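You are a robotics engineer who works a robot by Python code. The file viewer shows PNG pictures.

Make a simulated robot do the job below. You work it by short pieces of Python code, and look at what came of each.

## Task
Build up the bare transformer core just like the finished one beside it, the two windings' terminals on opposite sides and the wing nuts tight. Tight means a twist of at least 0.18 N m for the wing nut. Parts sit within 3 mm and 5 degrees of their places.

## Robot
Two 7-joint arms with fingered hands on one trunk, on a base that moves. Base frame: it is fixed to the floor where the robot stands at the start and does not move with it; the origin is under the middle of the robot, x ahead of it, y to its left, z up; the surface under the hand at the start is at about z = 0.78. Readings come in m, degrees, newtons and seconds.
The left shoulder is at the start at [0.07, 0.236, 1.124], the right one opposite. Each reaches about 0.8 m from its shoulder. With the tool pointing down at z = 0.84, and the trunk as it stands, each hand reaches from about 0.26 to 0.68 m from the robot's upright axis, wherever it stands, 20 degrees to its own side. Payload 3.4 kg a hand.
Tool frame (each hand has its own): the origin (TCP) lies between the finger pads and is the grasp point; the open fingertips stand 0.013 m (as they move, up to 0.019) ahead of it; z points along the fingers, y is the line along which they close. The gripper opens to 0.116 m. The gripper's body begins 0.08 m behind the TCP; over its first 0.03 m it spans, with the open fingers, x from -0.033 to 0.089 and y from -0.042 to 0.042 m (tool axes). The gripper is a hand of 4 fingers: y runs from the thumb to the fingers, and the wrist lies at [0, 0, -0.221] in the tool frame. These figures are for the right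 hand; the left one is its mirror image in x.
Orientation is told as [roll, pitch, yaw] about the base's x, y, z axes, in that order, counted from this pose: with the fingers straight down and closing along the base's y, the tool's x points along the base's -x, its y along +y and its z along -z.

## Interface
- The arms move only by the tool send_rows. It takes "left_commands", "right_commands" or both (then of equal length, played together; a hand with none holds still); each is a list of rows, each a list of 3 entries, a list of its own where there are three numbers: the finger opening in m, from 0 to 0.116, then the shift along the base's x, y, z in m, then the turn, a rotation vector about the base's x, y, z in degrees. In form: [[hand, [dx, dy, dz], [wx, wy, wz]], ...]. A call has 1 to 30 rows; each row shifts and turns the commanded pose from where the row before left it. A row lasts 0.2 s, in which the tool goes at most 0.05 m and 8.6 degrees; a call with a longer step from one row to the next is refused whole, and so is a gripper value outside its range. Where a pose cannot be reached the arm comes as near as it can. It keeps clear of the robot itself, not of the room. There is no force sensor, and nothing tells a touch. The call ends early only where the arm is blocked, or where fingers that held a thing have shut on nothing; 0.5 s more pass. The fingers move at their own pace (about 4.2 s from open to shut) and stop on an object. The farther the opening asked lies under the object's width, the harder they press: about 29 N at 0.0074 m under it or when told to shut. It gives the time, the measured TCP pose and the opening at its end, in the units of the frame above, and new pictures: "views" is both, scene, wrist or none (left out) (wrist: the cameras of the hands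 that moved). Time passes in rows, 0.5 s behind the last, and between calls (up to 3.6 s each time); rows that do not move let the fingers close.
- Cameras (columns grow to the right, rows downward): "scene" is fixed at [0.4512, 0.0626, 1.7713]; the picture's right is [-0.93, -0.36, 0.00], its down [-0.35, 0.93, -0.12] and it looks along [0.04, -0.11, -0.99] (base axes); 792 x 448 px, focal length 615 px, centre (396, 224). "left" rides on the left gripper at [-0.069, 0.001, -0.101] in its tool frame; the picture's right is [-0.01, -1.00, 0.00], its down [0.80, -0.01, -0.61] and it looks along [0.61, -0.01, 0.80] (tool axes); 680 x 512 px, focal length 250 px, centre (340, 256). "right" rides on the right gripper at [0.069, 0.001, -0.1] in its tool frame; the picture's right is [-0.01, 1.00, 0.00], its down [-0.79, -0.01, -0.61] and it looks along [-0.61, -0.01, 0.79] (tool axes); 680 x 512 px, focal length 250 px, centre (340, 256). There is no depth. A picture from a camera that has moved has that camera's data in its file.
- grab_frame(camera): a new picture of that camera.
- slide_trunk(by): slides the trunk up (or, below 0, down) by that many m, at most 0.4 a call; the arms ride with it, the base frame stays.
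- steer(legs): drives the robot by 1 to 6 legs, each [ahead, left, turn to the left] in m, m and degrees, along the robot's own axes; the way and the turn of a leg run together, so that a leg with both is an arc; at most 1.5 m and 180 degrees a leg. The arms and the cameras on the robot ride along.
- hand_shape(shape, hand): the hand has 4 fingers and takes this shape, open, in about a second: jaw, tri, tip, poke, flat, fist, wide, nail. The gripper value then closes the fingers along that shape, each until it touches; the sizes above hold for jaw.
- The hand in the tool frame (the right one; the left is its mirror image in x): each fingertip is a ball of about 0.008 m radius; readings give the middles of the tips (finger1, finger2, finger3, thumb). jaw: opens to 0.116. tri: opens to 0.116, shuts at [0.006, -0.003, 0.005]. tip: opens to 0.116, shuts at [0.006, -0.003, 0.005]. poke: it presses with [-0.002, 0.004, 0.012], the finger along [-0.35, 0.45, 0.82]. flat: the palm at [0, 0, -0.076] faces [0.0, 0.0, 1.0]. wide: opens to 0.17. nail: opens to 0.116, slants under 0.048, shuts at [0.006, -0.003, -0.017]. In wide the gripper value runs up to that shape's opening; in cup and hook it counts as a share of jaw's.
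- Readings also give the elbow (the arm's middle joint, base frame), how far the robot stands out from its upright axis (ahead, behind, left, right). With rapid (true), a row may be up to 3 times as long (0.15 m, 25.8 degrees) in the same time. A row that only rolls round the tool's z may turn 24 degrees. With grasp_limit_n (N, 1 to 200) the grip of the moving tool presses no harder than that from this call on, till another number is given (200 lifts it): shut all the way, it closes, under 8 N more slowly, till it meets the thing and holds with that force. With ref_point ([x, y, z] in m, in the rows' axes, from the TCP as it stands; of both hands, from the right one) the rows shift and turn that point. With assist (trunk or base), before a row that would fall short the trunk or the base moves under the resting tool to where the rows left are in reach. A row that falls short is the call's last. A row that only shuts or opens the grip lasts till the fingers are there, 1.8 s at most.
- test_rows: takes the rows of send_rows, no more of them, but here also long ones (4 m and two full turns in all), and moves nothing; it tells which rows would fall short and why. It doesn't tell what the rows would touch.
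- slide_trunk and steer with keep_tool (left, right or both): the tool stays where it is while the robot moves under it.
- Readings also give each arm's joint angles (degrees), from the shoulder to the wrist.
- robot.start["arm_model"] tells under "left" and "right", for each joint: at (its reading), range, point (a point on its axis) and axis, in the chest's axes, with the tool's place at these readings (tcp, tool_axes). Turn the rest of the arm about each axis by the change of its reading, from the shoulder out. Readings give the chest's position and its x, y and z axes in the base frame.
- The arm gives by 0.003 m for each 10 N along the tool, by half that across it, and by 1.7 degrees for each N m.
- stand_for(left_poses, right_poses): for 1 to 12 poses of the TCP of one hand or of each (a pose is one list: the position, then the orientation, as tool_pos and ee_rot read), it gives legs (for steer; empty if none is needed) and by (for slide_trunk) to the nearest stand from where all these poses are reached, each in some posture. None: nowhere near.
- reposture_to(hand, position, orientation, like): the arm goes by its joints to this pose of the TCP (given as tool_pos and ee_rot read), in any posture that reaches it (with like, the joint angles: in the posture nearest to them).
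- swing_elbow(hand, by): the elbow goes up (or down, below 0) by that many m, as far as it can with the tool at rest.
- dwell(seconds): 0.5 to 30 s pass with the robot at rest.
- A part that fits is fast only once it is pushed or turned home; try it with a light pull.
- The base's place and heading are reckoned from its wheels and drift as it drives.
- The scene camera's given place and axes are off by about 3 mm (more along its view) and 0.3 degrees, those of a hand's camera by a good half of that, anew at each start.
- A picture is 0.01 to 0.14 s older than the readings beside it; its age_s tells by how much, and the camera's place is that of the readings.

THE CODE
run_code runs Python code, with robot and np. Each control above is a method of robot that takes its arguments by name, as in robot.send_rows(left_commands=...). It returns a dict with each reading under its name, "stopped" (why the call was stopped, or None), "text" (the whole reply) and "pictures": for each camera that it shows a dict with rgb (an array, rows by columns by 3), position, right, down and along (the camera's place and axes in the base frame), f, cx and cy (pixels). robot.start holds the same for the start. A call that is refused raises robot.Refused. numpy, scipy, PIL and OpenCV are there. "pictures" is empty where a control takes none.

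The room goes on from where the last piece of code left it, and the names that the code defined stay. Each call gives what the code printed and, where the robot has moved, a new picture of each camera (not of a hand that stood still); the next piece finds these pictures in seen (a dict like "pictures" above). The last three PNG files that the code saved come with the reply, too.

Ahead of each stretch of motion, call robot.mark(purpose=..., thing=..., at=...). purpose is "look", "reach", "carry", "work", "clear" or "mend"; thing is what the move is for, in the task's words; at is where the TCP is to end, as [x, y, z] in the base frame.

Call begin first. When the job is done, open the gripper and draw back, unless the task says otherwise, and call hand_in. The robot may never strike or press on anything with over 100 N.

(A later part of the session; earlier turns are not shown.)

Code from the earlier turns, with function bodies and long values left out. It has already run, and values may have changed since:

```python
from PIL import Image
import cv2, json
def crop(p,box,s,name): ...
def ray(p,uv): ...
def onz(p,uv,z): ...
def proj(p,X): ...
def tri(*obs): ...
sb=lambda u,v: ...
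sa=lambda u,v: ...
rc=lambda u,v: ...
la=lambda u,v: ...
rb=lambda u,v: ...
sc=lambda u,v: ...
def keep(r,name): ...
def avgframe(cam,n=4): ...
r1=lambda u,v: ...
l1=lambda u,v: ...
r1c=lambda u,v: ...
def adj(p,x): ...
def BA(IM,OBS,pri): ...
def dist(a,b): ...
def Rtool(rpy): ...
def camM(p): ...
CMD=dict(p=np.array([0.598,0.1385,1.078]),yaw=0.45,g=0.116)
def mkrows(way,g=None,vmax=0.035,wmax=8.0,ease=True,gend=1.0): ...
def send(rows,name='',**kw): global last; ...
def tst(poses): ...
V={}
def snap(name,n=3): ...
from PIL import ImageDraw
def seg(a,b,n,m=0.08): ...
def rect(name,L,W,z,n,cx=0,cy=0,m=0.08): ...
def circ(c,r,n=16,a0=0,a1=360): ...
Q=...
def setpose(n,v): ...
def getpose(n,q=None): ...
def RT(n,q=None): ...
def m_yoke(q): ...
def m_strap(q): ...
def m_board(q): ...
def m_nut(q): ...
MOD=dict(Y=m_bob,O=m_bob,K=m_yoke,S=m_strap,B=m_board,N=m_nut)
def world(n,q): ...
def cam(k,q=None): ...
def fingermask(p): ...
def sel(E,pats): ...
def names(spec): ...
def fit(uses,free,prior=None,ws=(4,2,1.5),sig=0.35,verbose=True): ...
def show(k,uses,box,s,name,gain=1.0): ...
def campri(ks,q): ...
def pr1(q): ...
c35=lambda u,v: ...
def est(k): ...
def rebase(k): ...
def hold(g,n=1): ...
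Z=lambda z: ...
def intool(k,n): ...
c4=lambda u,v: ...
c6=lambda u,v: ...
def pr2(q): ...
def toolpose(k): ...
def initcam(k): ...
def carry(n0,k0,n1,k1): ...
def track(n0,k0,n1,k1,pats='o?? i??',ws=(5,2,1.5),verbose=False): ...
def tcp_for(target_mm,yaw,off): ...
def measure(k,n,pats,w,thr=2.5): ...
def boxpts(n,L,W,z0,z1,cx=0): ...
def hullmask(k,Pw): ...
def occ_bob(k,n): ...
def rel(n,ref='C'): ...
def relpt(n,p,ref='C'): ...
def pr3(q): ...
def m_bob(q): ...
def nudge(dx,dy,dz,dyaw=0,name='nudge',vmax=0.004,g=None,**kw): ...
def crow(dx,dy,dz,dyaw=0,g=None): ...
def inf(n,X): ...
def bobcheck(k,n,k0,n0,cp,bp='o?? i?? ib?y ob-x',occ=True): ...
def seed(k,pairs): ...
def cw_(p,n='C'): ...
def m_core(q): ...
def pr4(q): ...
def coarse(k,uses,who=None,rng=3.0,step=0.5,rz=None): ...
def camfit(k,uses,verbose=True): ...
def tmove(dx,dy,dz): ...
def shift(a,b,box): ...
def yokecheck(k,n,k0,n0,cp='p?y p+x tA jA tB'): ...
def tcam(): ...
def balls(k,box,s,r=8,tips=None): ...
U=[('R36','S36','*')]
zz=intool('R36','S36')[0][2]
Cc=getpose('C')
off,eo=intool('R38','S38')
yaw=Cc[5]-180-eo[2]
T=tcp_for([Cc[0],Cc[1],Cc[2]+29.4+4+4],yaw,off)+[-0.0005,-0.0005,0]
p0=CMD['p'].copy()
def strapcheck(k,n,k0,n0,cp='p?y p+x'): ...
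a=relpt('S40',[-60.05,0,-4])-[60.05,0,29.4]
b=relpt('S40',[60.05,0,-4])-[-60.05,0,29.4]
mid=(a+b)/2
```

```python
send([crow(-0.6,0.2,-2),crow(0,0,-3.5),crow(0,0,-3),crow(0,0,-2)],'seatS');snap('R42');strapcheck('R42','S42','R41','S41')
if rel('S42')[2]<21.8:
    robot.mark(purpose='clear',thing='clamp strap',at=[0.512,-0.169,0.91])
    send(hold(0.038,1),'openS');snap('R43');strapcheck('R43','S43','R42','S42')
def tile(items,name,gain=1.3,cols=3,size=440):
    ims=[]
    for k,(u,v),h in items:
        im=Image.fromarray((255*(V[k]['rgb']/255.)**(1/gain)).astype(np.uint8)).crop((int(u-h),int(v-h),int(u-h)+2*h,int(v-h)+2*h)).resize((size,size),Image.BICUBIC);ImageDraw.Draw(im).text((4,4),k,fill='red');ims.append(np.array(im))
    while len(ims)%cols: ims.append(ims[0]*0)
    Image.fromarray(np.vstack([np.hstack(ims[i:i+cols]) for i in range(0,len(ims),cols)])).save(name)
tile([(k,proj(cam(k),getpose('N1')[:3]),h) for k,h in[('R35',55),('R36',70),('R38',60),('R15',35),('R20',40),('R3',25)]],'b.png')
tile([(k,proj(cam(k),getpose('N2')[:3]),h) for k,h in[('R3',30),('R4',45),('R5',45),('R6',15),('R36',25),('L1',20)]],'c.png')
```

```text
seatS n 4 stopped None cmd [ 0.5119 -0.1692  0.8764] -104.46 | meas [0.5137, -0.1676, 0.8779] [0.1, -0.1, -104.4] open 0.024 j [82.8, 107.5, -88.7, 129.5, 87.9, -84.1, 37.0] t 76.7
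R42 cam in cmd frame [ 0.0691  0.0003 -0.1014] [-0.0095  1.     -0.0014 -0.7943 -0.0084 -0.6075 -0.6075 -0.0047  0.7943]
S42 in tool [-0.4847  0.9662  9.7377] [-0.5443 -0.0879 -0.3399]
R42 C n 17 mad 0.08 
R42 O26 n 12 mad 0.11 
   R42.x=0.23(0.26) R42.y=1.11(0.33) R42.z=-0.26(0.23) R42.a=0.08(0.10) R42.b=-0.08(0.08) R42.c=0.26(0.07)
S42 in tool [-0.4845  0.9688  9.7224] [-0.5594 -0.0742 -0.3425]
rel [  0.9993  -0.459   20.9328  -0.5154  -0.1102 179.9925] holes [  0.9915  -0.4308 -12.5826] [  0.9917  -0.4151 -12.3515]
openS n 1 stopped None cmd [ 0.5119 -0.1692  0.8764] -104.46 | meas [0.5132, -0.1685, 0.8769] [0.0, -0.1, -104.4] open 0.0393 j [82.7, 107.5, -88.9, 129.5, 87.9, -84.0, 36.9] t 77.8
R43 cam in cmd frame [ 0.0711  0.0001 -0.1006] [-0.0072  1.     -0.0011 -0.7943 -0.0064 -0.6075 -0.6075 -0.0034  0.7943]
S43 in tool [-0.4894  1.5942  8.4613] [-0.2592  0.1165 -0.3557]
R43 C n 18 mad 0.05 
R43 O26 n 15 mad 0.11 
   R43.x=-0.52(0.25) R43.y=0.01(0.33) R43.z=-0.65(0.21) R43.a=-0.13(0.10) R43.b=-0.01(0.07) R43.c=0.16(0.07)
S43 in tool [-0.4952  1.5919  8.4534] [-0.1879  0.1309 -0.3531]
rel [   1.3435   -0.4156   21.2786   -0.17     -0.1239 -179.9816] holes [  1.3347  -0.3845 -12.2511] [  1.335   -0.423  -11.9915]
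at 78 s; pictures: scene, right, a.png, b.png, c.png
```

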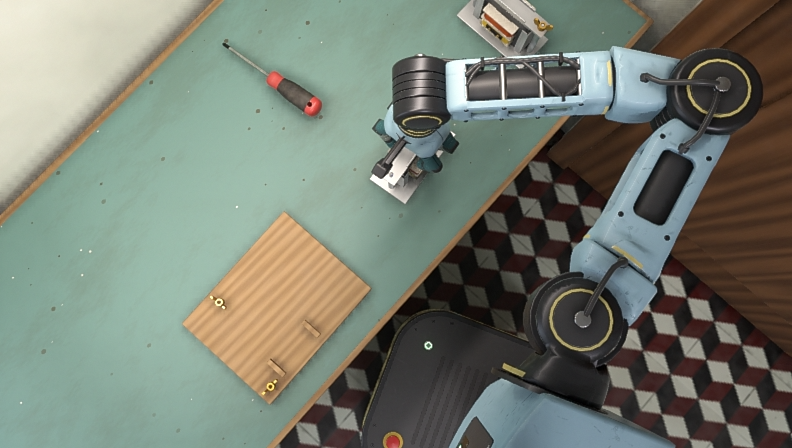

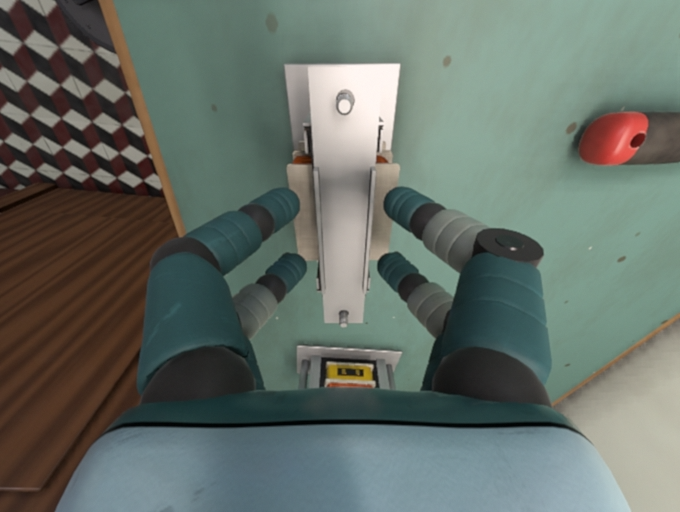

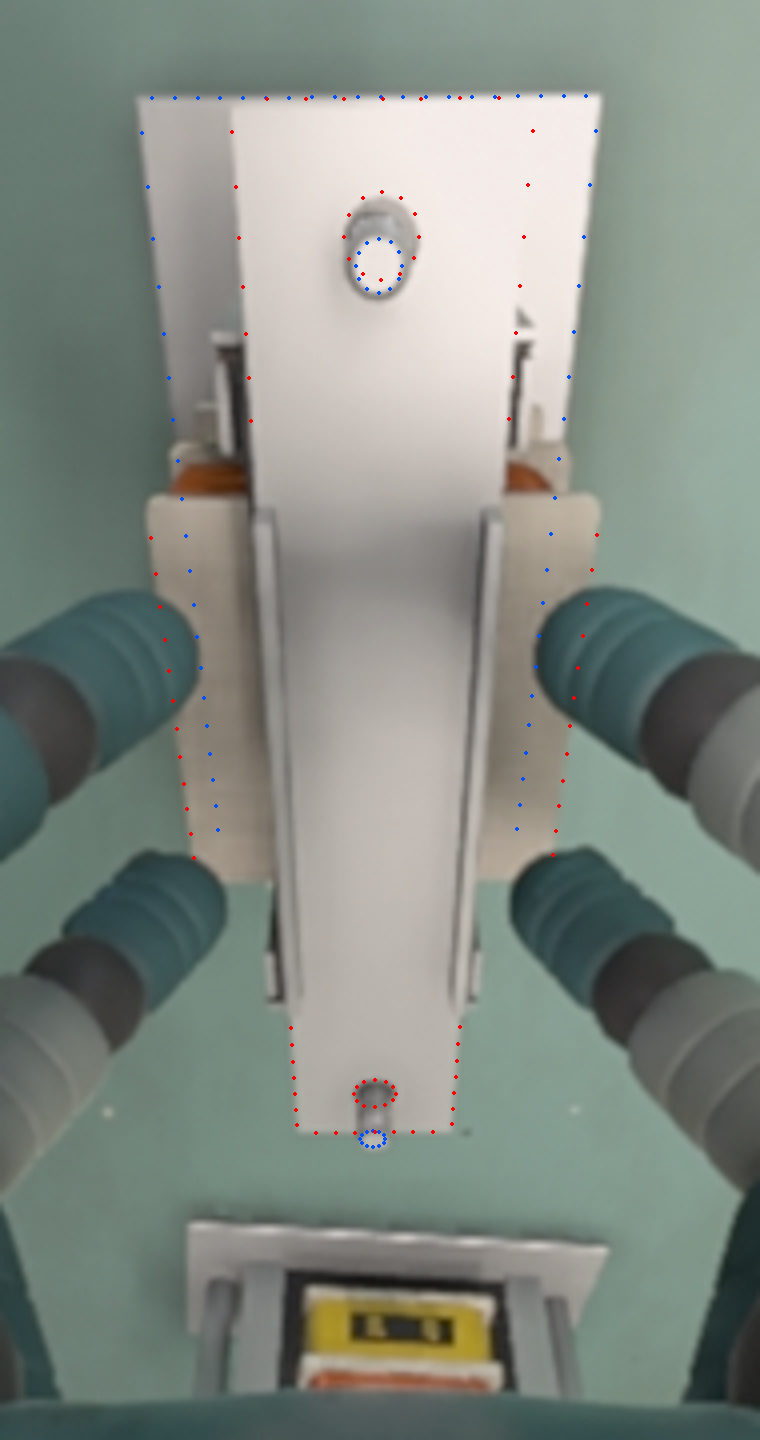

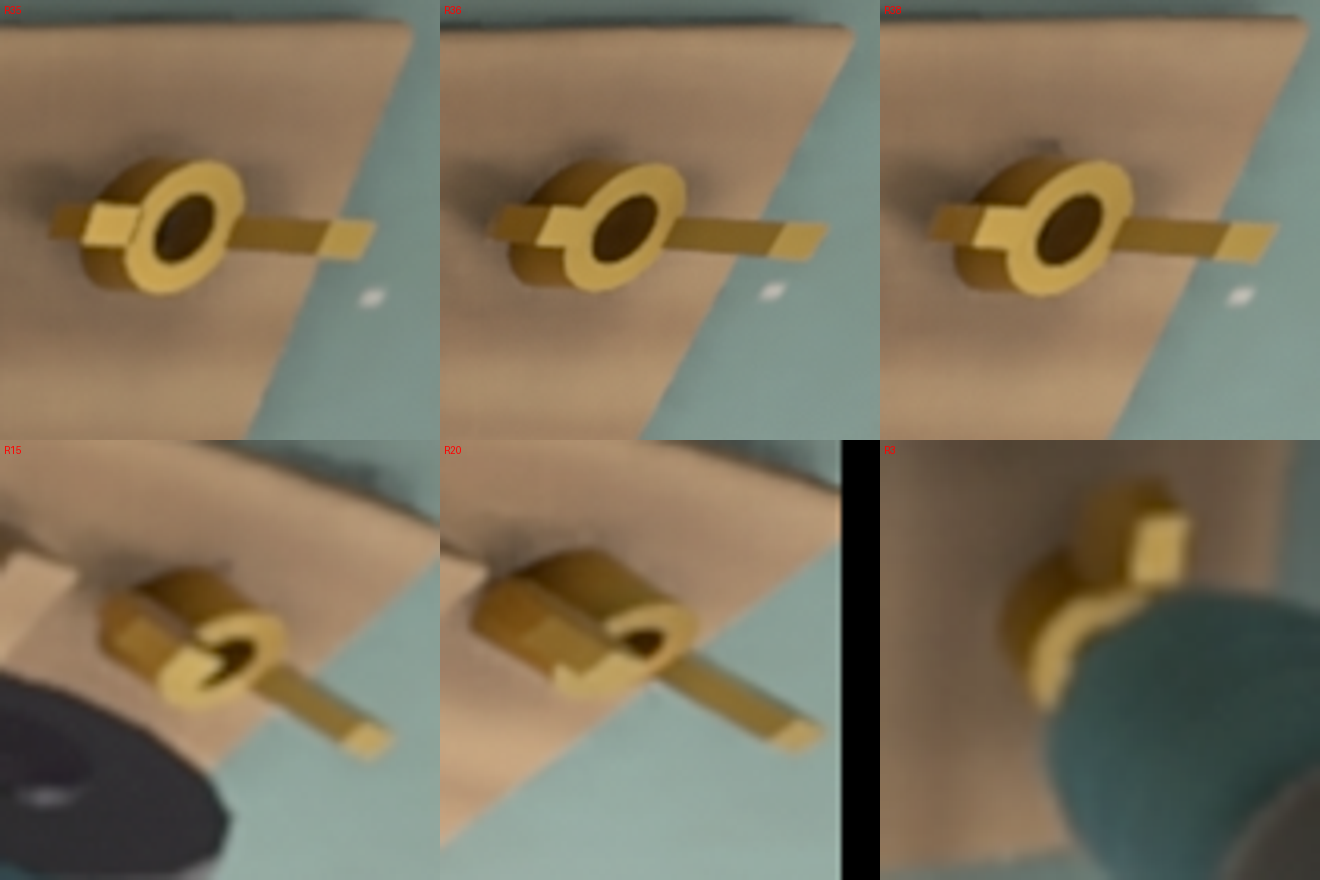

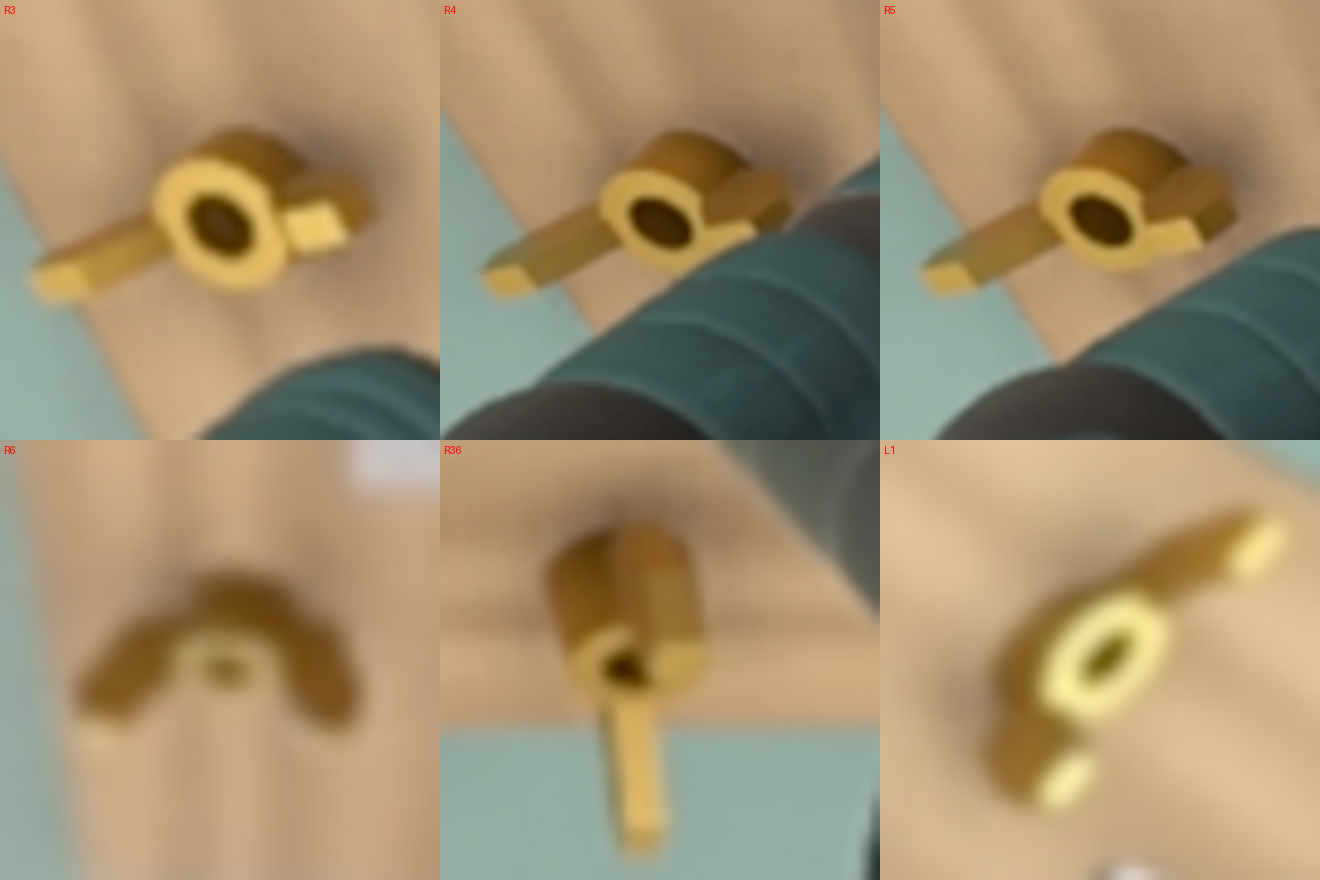

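```python
Q.update(w0=10.3,w1=14.2,wt=3.2,wz=8.3,wb=1.5,nH=9.5,wi=0.0)
def m_nut(q):
    E={'h':circ([0,0,0],q['nr'],12),'R+':circ([0,0,0],q['nR'],6,40,140),'R-':circ([0,0,0],q['nR'],6,220,320)}
    for i in range(8): E['B%d'%i]=circ([0,0,-q['nH']],q['nR'],3,45*i+7,45*i+38)
    for s,sn in((1,'A'),(-1,'B')):
        E.update(rect('w'+sn,q['w1']-q['w0'],q['wt'],q['wz'],3,cx=s*(q['w0']+q['w1'])/2,m=.25))
        E['k'+sn]=seg([s*q['w1'],-q['wt']/2,q['wb']],[s*q['w1'],q['wt']/2,q['wb']],3,.25)
        for t,tn in((1,'+'),(-1,'-')):
            E['v'+sn+tn]=seg([s*q['w1'],t*q['wt']/2,q['wb']],[s*q['w1'],t*q['wt']/2,q['wz']],3,.25)
            E['d'+sn+tn]=seg([s*q['nR'],t*q['wt']/2,q['wi']],[s*q['w0'],t*q['wt']/2,q['wz']],5,.2)
    return E
MOD['N']=m_nut
setpose('N1b',getpose('N1')+[-2,-2,0,0,0,0.7]);setpose('B3',getpose('B')+[0,-3,0,0,0,.6])
fit([('R35','B3','t+y t-x t+x')],'B3:xyzc',ws=(6,3,1.5))
for k in('R36','R38'):
    U=[(k,'B3','t+y t-x t+x')]+([(k,'S35','*')] if k=='R36' else []);camfit(k,U,False)
coarse('R35',[('R35','N1b','h R?')],'N1b',rz=0)
UN=[(k,'N1b','h R?') for k in('R35','R36','R38')];fit(UN,'N1b:xyz',ws=(3,1.5))
UN=[(k,'N1b','h R? wA* wB?y wB-x dA? kB vB?') for k in('R35','R36','R38')]+[(k,'N2','h R? wB-y wB-x wA* dA+ kB vB+ B5 B6') for k in('R3','R5')]+[('R4','N2','h R- wA* dA+ kB B5 B6'),('R2','N2','h R? w*'),('R15','N1','wA* dA? wB-x R+')]
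fit(UN,'N1b:xyzc N2:xyzc N1:xyc w0 w1 wt wz wb nH nr nR',ws=(4,2.5,1.5))
def tileshow(items,uses,name,cols=3,size=440):
    ims=[]
    for k,n,h in items:
        u,v=proj(cam(k),getpose(n)[:3]);show(k,[x for x in uses if x[0]==k],(int(u-h),int(v-h),int(u-h)+2*h,int(v-h)+2*h),size/(2*h)+1e-9,'/tmp/t.bmp',1.3);ims.append(np.array(Image.open('/tmp/t.bmp'))[:size,:size])
    while len(ims)%cols: ims.append(ims[0]*0)
    Image.fromarray(np.vstack([np.hstack(ims[i:i+cols]) for i in range(0,len(ims),cols)])).save(name)
tileshow([('R35','N1b',55),('R36','N1b',70),('R15','N1',35),('R3','N2',30),('R4','N2',45),('R5','N2',45)],UN,'a.png')
crop(V['R13'],(305,75,395,180),10,'b.png');crop(V['R26'],(320,335,370,395),14,'c.png')
```

```text
R35 B3 n 52 mad 0.20 
   B3.x=626.39(0.03) B3.y=134.81(0.04) B3.z=786.55(0.05) B3.c=70.03(0.02)
R35 N1b n 24 mad 0.14 
R36 N1b n 24 mad 0.18 
R38 N1b n 24 mad 0.16 
   N1b.x=586.59(0.07) N1b.y=251.25(0.16) N1b.z=796.65(0.25)
R35 N1b n 64 mad 0.09 
R36 N1b n 64 mad 0.07 
R38 N1b n 64 mad 0.07 kB:1.0
R3 N2 n 59 mad 0.12 B6:-0.7 kB:1.3 vB+:1.0
R5 N2 n 56 mad 0.09 B6:-1.0 vB+:0.9
R4 N2 n 43 mad 0.10 B6:-1.0 kB:-0.6
R2 N2 n 48 mad 0.13 wB+x:0.5
R15 N1 n 30 mad 0.12 dA+:1.5
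   N1b.x=586.72(0.06) N1b.y=251.57(0.12) N1b.z=796.16(0.19) N1b.c=66.57(0.06)
   N2.x=711.76(0.14) N2.y=164.03(0.03) N2.z=795.76(0.17) N2.c=-18.27(0.16)
   N1.x=587.18(0.11) N1.y=254.90(0.10) N1.c=66.36(0.68)
   w0=9.93(0.05)
   w1=14.55(0.03)
   wt=3.12(0.02)
   wz=8.01(0.05)
   wb=0.33(0.12)
   nH=10.22(0.19)
   nr=3.23(0.02)
   nR=5.75(0.02)
at 78 s; pictures: a.png, b.png, c.png
```

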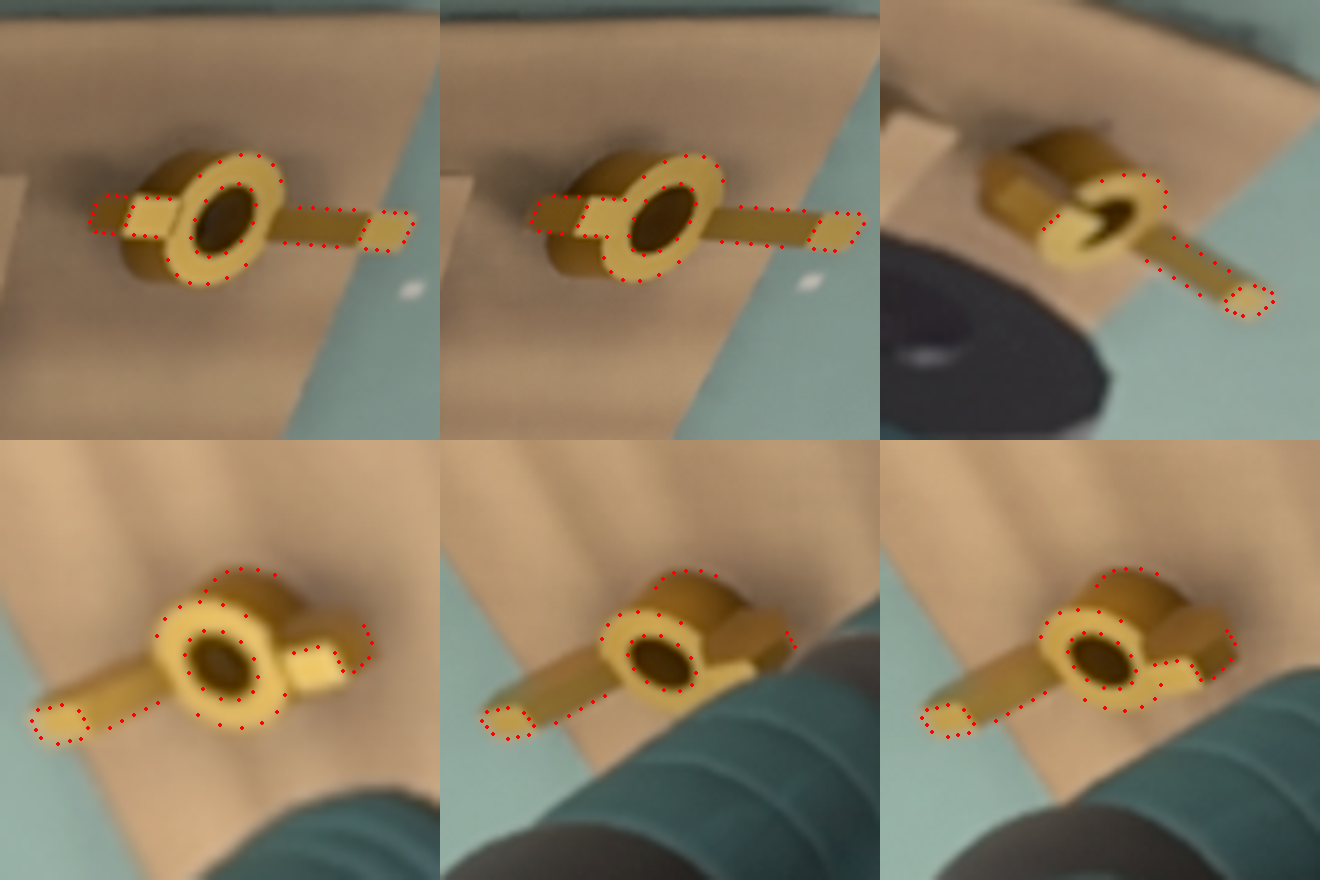

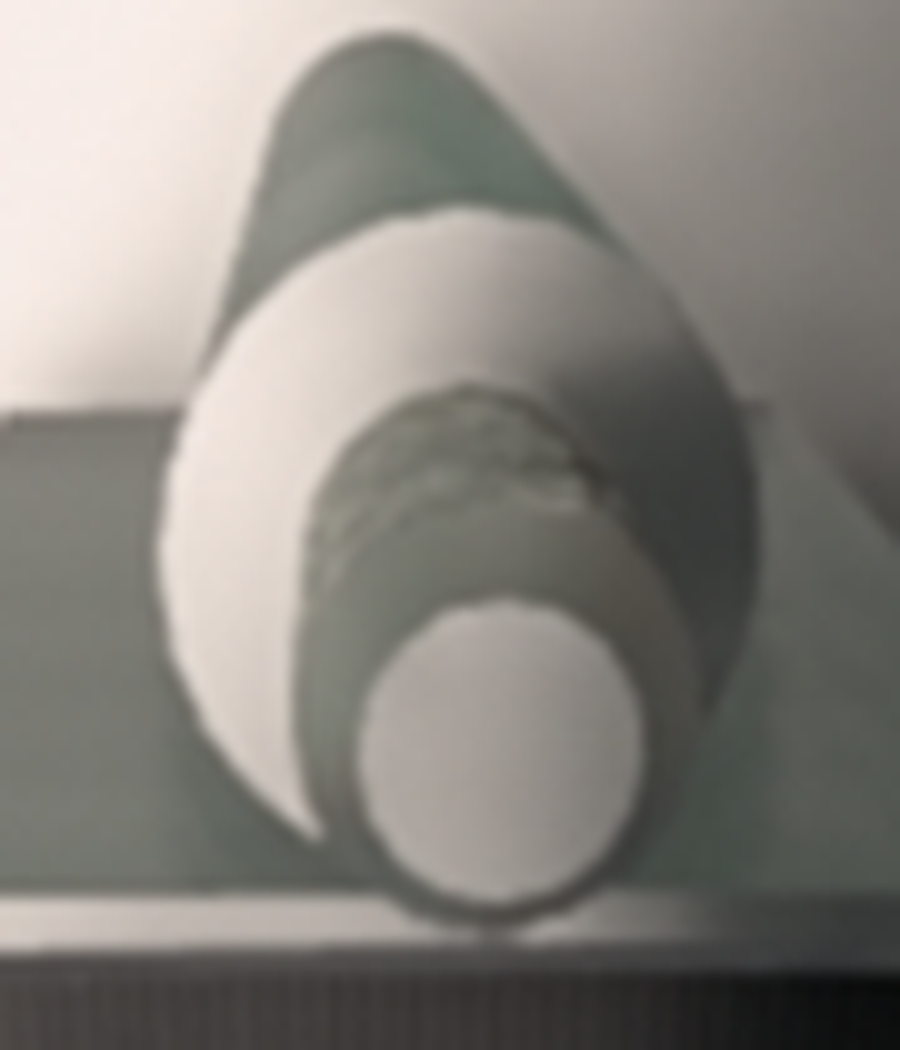

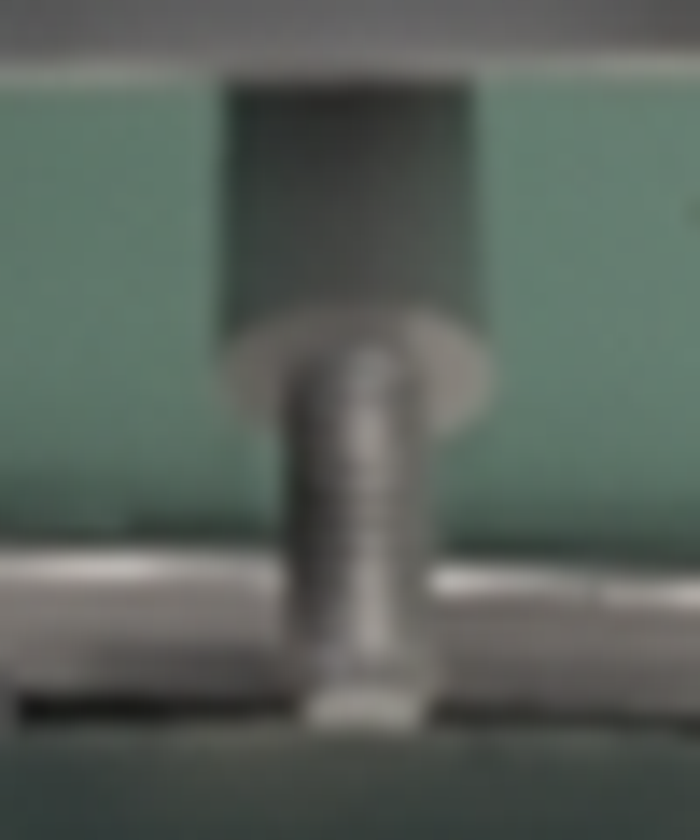

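```python
Q['wb']=1.0;Q['nH']=10.
RB0,tB0=RT('B');RB3,tB3=RT('B3')
n2=RB3@RB0.T@(getpose('N2')[:3]-tB0)+tB3;print(n2)
robot.mark(purpose='reach',thing='wing nut',at=[n2[0]/1000,n2[1]/1000,0.804]);p0=CMD['p'].copy()
rows=mkrows([([p0[0],p0[1],0.897],-104),([p0[0]+.02,p0[1]+0.025,0.912],-97),([n2[0]/1000-.012,n2[1]/1000-.018,0.86],-21),([n2[0]/1000-.0007,n2[1]/1000-.0007,0.826],-17.7)],g=0.020,vmax=0.04)
for r_ in rows[:2]: r_[0]=0.038
send(rows,'toN2');snap('R44');initcam('R44')
setpose('N44',np.r_[n2[:2],796,0,0,-17.7]);NP='R? wA?y wA+x wB?y wB-x dA? B2 B3 B4 B5'
U=[('R44','N44',NP)];coarse('R44',U,'N44',rz=0);fit(U,'N44:xyc',ws=(2,1.5));print(intool('R44','N44'),last['right_fingertips']);show('R44',U,(270,150,410,290),8,'a.png')
```

```text
[711.6476 161.5685 796.7607]
toN2 n 13 stopped None cmd [0.7109 0.1609 0.826 ] -17.7 | meas [0.7111, 0.1613, 0.8265] [-0.2, 0.3, -17.6] open 0.0203 j [80.5, 26.7, -90.4, 84.5, 82.0, -84.8, -13.7] t 81.0
R44 cam in cmd frame [ 0.0688  0.0013 -0.1003] [-0.0073  1.      0.004  -0.7965 -0.0034 -0.6046 -0.6046 -0.0076  0.7965]
R44 N44 n 52 mad 0.17 B4:-0.7 wB-x:-0.5
   N44.x=710.71(0.07) N44.y=162.22(0.04) N44.c=-17.92(0.24)
(array([ 0.2353,  1.4863, 29.8387]), array([ 0.231 , -0.1337, -0.4476])) [[0.0193, 0.018, 0.0047], [-0.0191, 0.0185, 0.0043], [-0.0194, -0.0174, 0.0034], [0.019, -0.0177, 0.005]]
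at 81 s; pictures: scene, right, a.png
```

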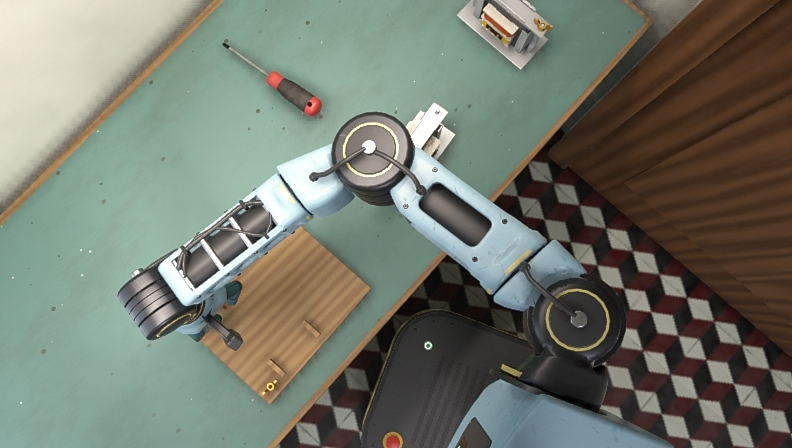

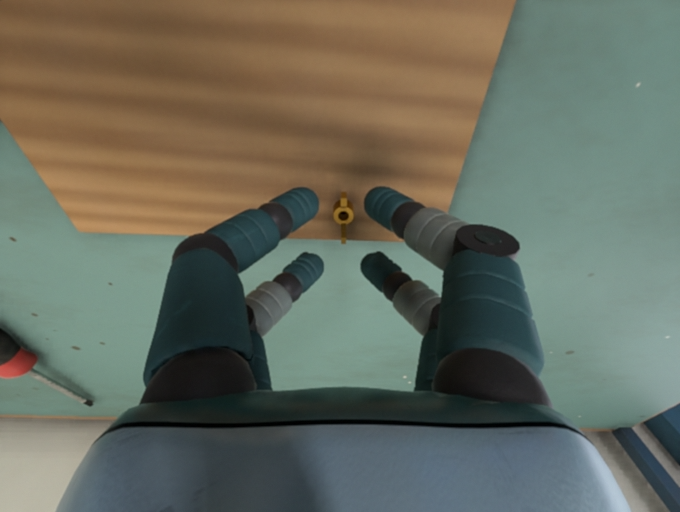

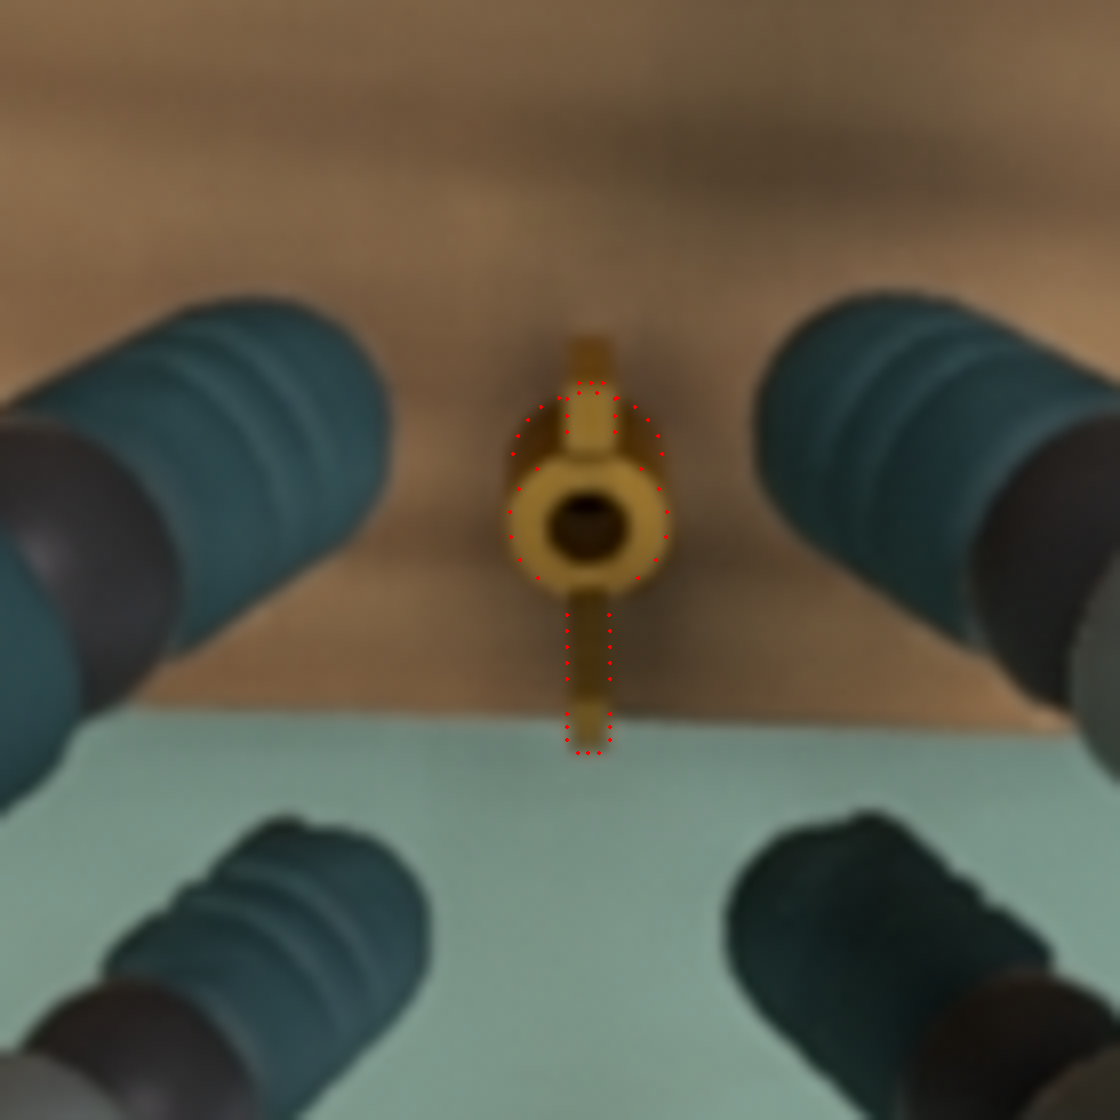

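```python
send(mkrows([(tmove(0.2,1.3,21.6),-18.1)],g=0.014,vmax=0.009),'downN2');snap('R45');initcam('R45');setpose('N45',getpose('N44'))
U=[('R45','N45',NP)];coarse('R45',U,'N45',rz=0);fit(U,'N45:xyc',ws=(2,1.5));o,e=intool('R45','N45');print(o,e,last['right_fingertips']);show('R45',U,(270,170,410,310),7,'a.png')
if abs(o[0])<1.3 and abs(o[1])<2 and abs(o[2]-8.3)<1.5:
    send(hold(0.0,2),'gripN2');snap('R46');print(last['right_fingertips']);print(last['text']);crop(V['R46'],(270,170,410,310),7,'b.png')
```

```text
downN2 n 4 stopped None cmd [0.7112 0.1622 0.8044] -18.1 | meas [0.7111, 0.1627, 0.8057] [-0.2, 0.1, -18.1] open 0.0148 j [78.4, 26.0, -91.2, 83.3, 80.1, -82.5, -13.5] t 83.2
R45 cam in cmd frame [ 0.068   0.0006 -0.1004] [-0.0088  1.      0.0021 -0.7954 -0.0057 -0.6061 -0.606  -0.007   0.7954]
R45 N45 n 49 mad 0.13 B5:-0.5
   N45.x=711.40(0.06) N45.y=161.52(0.04) N45.c=-17.72(0.21)
[0.1963 0.193  8.4669] [ 0.1214 -0.0303  0.2335] [[0.0187, 0.0148, 0.0047], [-0.0189, 0.0153, 0.0047], [-0.0187, -0.0152, 0.0044], [0.0191, -0.0158, 0.0043]]
gripN2 n 2 stopped None cmd [0.7112 0.1622 0.8044] -18.1 | meas [0.7111, 0.1625, 0.8059] [-0.2, 0.1, -18.1] open 0.0009 j [78.4, 26.1, -91.2, 83.2, 80.2, -82.6, -13.5] t 85.1
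R46 cam in cmd frame [ 0.068   0.0005 -0.1006] [-0.009   1.      0.0023 -0.7955 -0.0057 -0.6059 -0.6059 -0.0073  0.7955]
[[0.0184, 0.0061, 0.0036], [-0.0193, 0.0064, 0.0035], [-0.0195, -0.0066, 0.0044], [0.0184, -0.0044, 0.0027]]
clock: 85.1
left_tool_pos: [0.6797, 0.4857, 1.0736]
left_ee_rot: [0.0, 0.0, 0.4]
left_opening: 0.1158
left_shape: jaw
left_fingertips: [[-0.0195, 0.0658, 0.0046], [0.0195, 0.0656, 0.0045], [0.0188, -0.0661, 0.0049], [-0.0195, -0.0662, 0.0049]]
left_joint angles: [97.7, 46.6, -69.8, 92.4, -83.1, 115.3, -41.8]
left_elbow: [0.4728, 0.6681, 1.1639]
right_tool_pos: [0.7111, 0.1625, 0.8059]
right_ee_rot: [-0.2, 0.1, -18.1]
right_opening: 0.0009
right_shape: jaw
right_fingertips: [[0.0184, 0.0061, 0.0036], [-0.0193, 0.0064, 0.0035], [-0.0195, -0.0066, 0.0044], [0.0184, -0.0044, 0.0027]]
right_joint angles: [78.4, 26.1, -91.2, 83.2, 80.2, -82.6, -13.5]
right_elbow: [0.5258, -0.0813, 1.0715]
right joints allow a turn about the tool's z of: [190.0, -150.0]
trunk travel left (down, up): [-0.631, 0.309]
robot x, y, heading: [0.2009, 0.2492, 0.2]
stands out: [0.576, 0.263, 0.49, 0.394]
chest position: [0.2051, 0.2499, 1.125]
chest axes: [[1.0, 0.0078, -0.0032], [-0.0078, 1.0, -0.0005], [0.0031, 0.0005, 1.0]]
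at 85 s; pictures: scene, right, a.png, b.png
```

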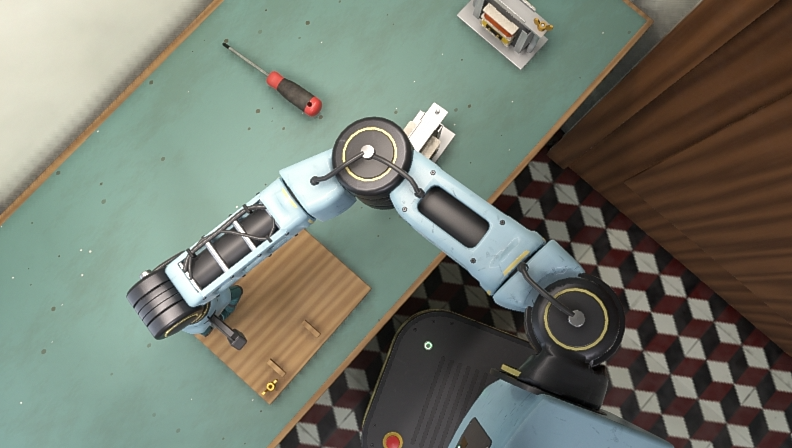

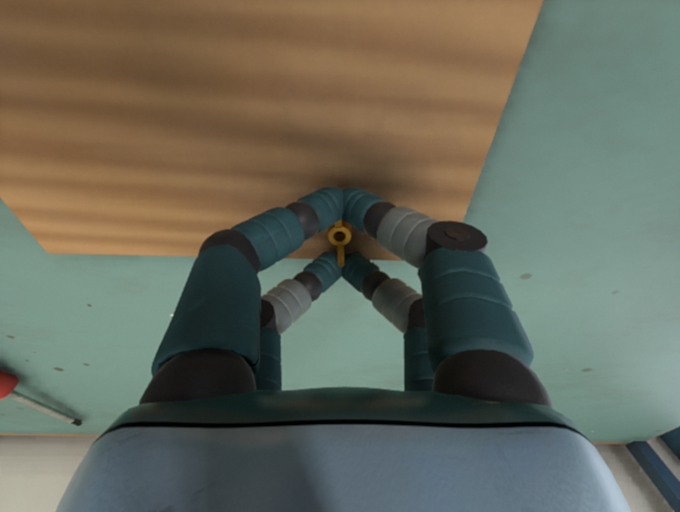

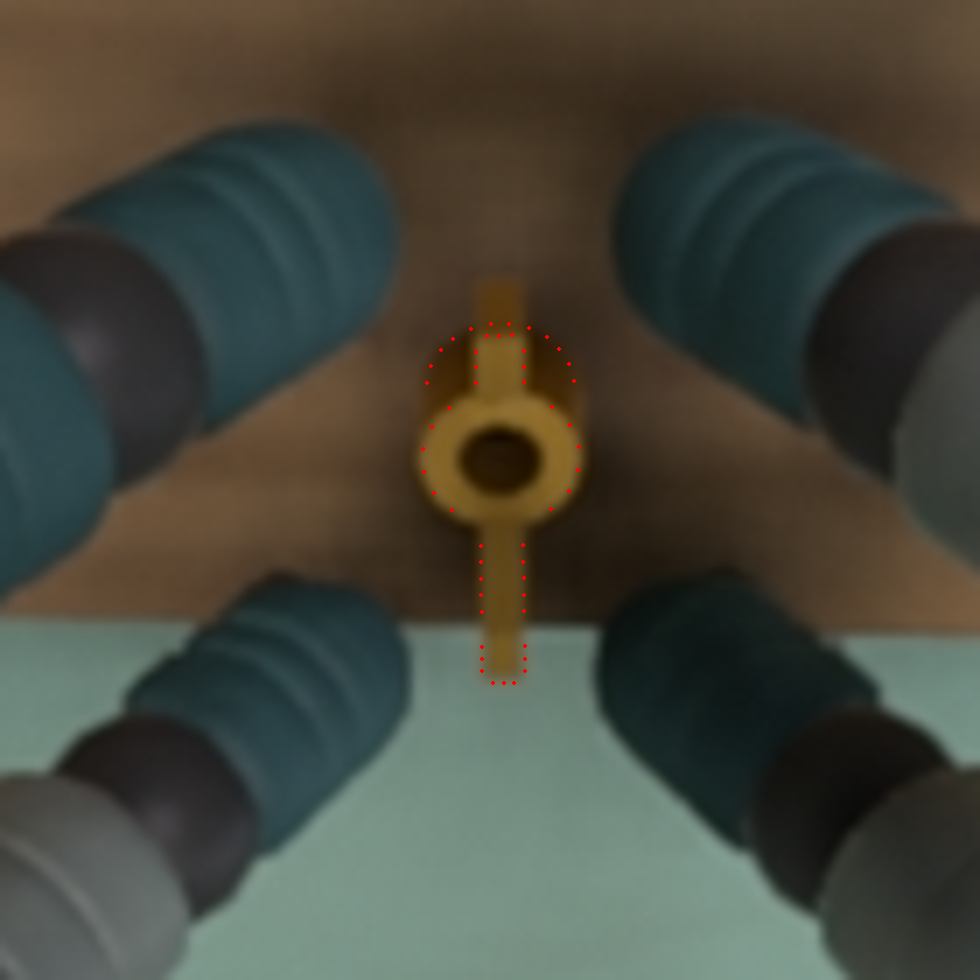

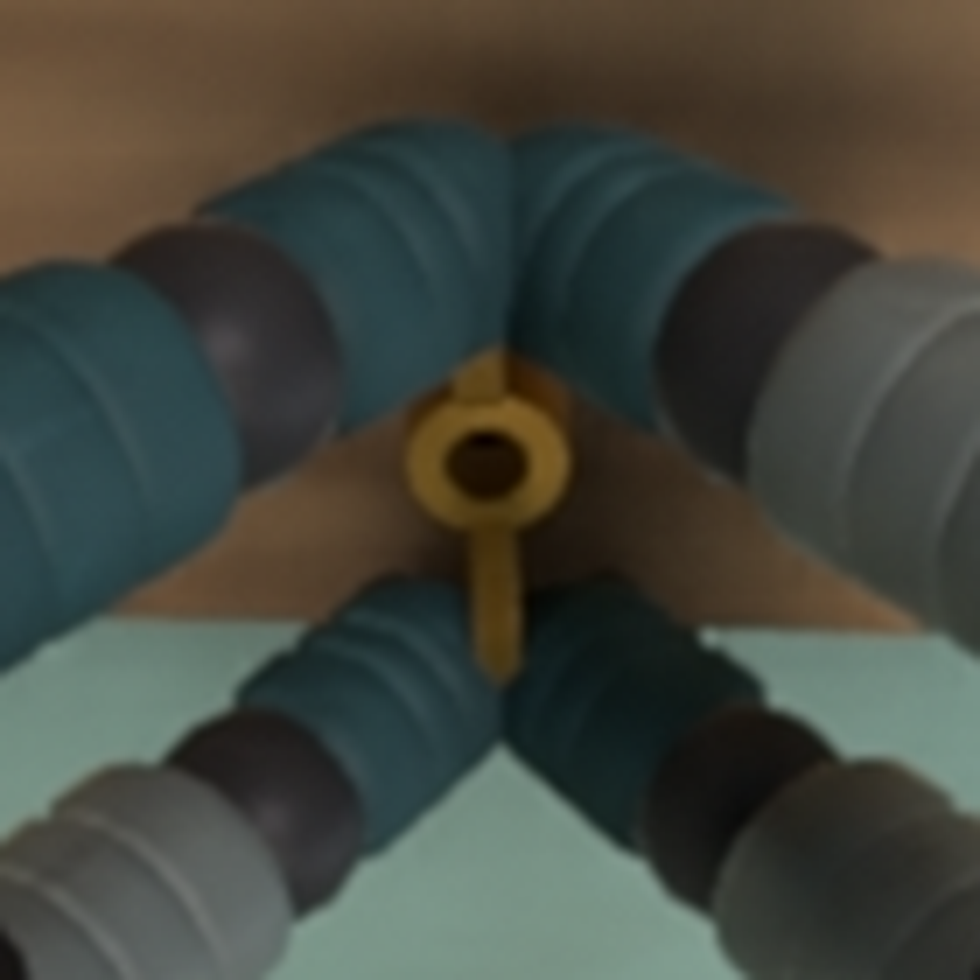

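```python
robot.mark(purpose='carry',thing='wing nut',at=[0.498,-0.228,0.891])
send(mkrows([(tmove(0,0,-16),CMD['yaw'])],vmax=0.008),'liftN2');snap('R47',5);initcam('R47');initcam('R46');print(last['right_fingertips'])
for k in('R45','R46','R47'): V[k]['fm']=np.zeros((512,680),bool)
NH='h R? wA?y wB?y dA? wA-x'
fit([('R45','N45',NH)],'nr nR wt',ws=(1.5,))
setpose('N45f',getpose('N45'));fit([('R45','N45f',NH)],'N45f:xyabc',ws=(1.5,));print(intool('R45','N45f'))
for k in('R46','R47'):
    n='N'+k[1:];carry('N45','R45',n,k);setpose(n,getpose(n)+[0,0,0,0,0,2]);coarse(k,[(k,n,NH)],n,rng=2,step=.25,rz=0);fit([(k,n,NH)],n+':xyabc',ws=(2,1.5));print(intool(k,n))
show('R47',[('R47','N47',NH)],(305,200,375,280),13,'a.png',1.3)
```

```text
liftN2 n 4 stopped None cmd [0.7112 0.1622 0.8204] -18.1 | meas [0.7109, 0.1621, 0.8197] [-0.2, 0.1, -18.1] open 0.0009 j [79.6, 26.5, -90.2, 84.1, 81.0, -84.3, -13.4] t 86.5
R47 cam in cmd frame [ 0.0678 -0.0001 -0.1018] [-0.0088  1.      0.0024 -0.795  -0.0056 -0.6066 -0.6066 -0.0072  0.795 ]
[[0.0184, 0.0061, 0.0036], [-0.0193, 0.0064, 0.0035], [-0.0195, -0.0066, 0.0044], [0.0184, -0.0044, 0.0027]]
R45 N45 n 49 mad 0.11 
   nr=3.19(0.06)
   nR=5.75(0.06)
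   wt=3.13(0.08)
R45 N45f n 49 mad 0.08 
   N45f.x=711.47(0.06) N45f.y=161.47(0.05) N45f.a=-0.32(0.47) N45f.b=0.28(1.78) N45f.c=-17.71(0.21)
(array([0.1134, 0.1674, 8.467 ]), array([-0.1987,  0.2518,  0.2438]))
R46 N46 n 47 mad 0.08 
   N46.x=711.53(0.06) N46.y=160.31(0.05) N46.a=-1.17(0.51) N46.b=-0.84(1.85) N46.c=-15.15(0.25)
(array([-0.2944, -0.796 ,  8.4689]), array([-1.0423, -0.894 ,  2.8168]))
R47 N47 n 47 mad 0.13 wA-x:-0.5
   N47.x=711.56(0.07) N47.y=159.54(0.05) N47.a=-1.45(0.54) N47.b=-2.59(2.13) N47.c=-15.39(0.26)
(array([-0.2456, -0.8566,  8.4695]), array([-1.3076, -2.5923,  2.5631]))
at 87 s; pictures: scene, right, a.png
```

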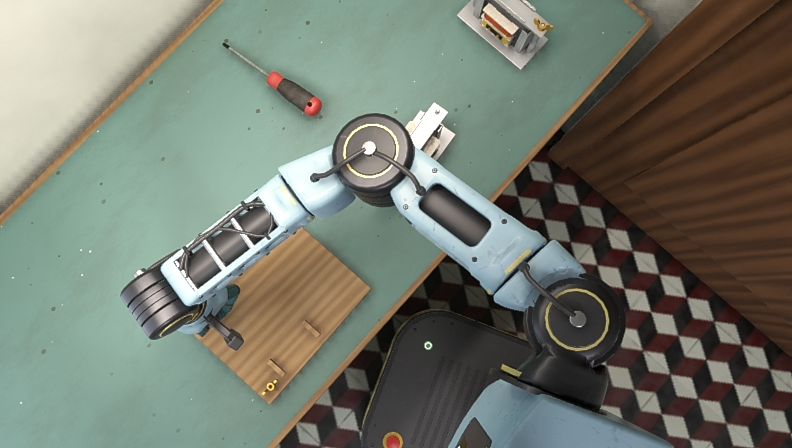

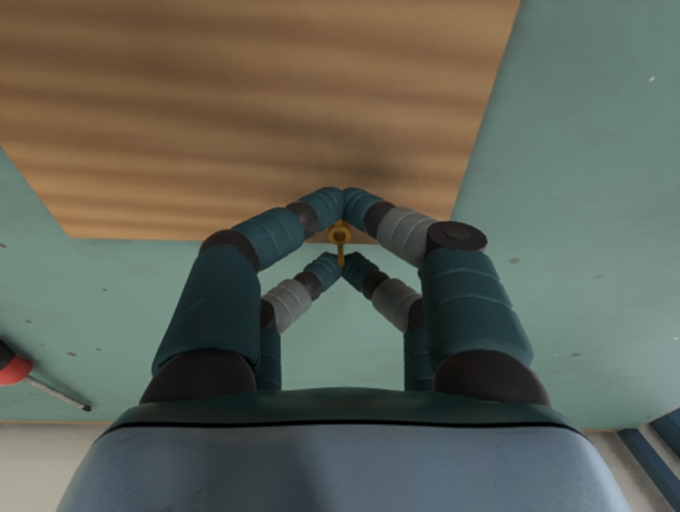

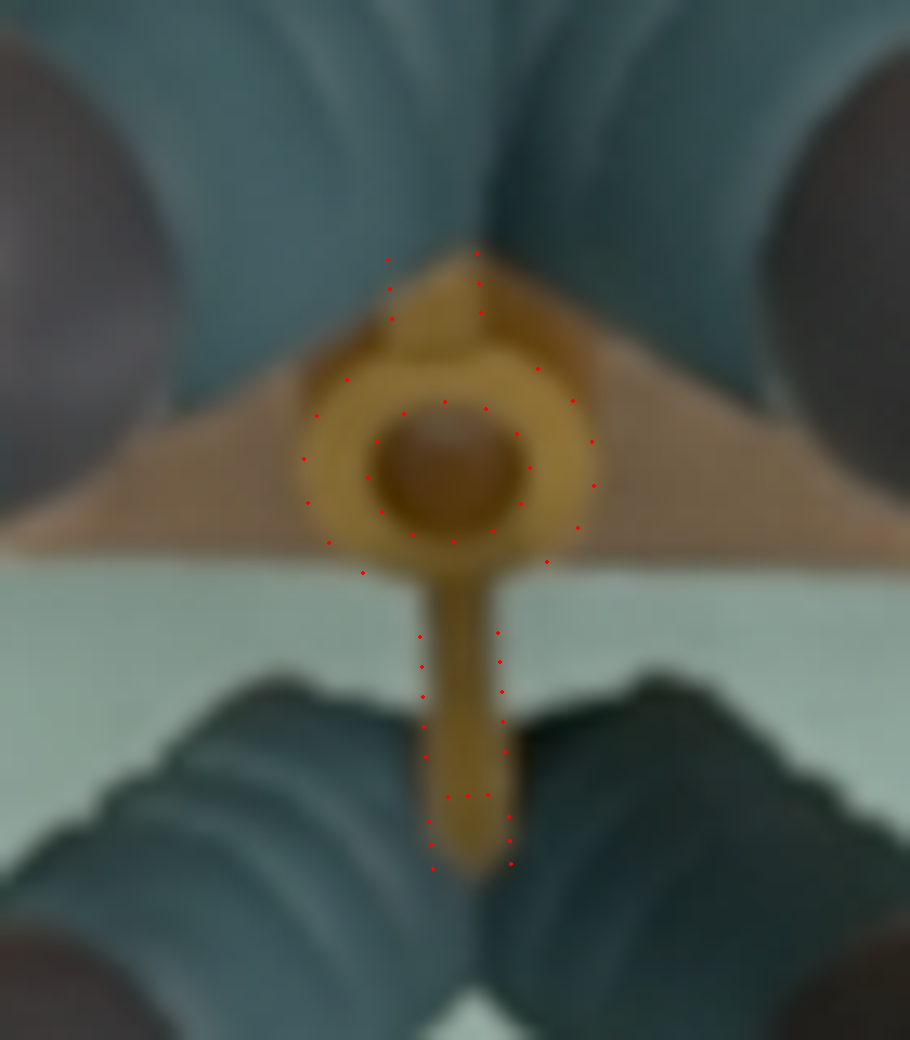

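```python
SB=cw_([-60.05,0,29.4]);SA=cw_([60.05,0,29.4]);print(SA,SB)
yaw=84.;T=tcp_for(SB+[0,0,4.5],yaw,[0,-1.0,18.3])+[-0.0005,0,0];p0=CMD['p'].copy()
rows=mkrows([([p0[0]-.015,p0[1]-0.025,0.85],-12),([0.56,-0.10,0.917],60),([T[0],T[1],0.914],yaw),(T,yaw)],vmax=0.034)
print(robot.test_rows(right_commands=rows)['text'])
send(rows,'carryN2');snap('R48',5);print(last['text'].split('\n')[14:15],last['right_elbow'])
crop(V['R48'],(250,110,430,360),5,'a.png')
```

```text
[ 528.0526 -112.0748  876.6192] [ 497.9661 -228.3453  876.6192]
every row is in reach
right fingertips at the last pose, as now bent (base frame): [[0.49, -0.246, 0.896], [0.493, -0.208, 0.896], [0.505, -0.209, 0.896], [0.5, -0.247, 0.898]]
carryN2 n 16 stopped None cmd [ 0.4965 -0.2282  0.8994] 84.0 | meas [0.4965, -0.2273, 0.8987] [0.0, -0.1, 84.1] open 0.0067 j [87.8, 113.8, -88.7, 122.8, 90.4, -88.8, -164.6] t 90.4
R48 cam in cmd frame [ 0.0689  0.0002 -0.0999] [-0.0096  1.     -0.001  -0.7932 -0.0082 -0.6089 -0.6089 -0.0051  0.7932]
['right_elbow: [0.1921, -0.2496, 1.1264]'] [0.1921, -0.2496, 1.1264]
at 92 s; pictures: scene, right, a.png
```

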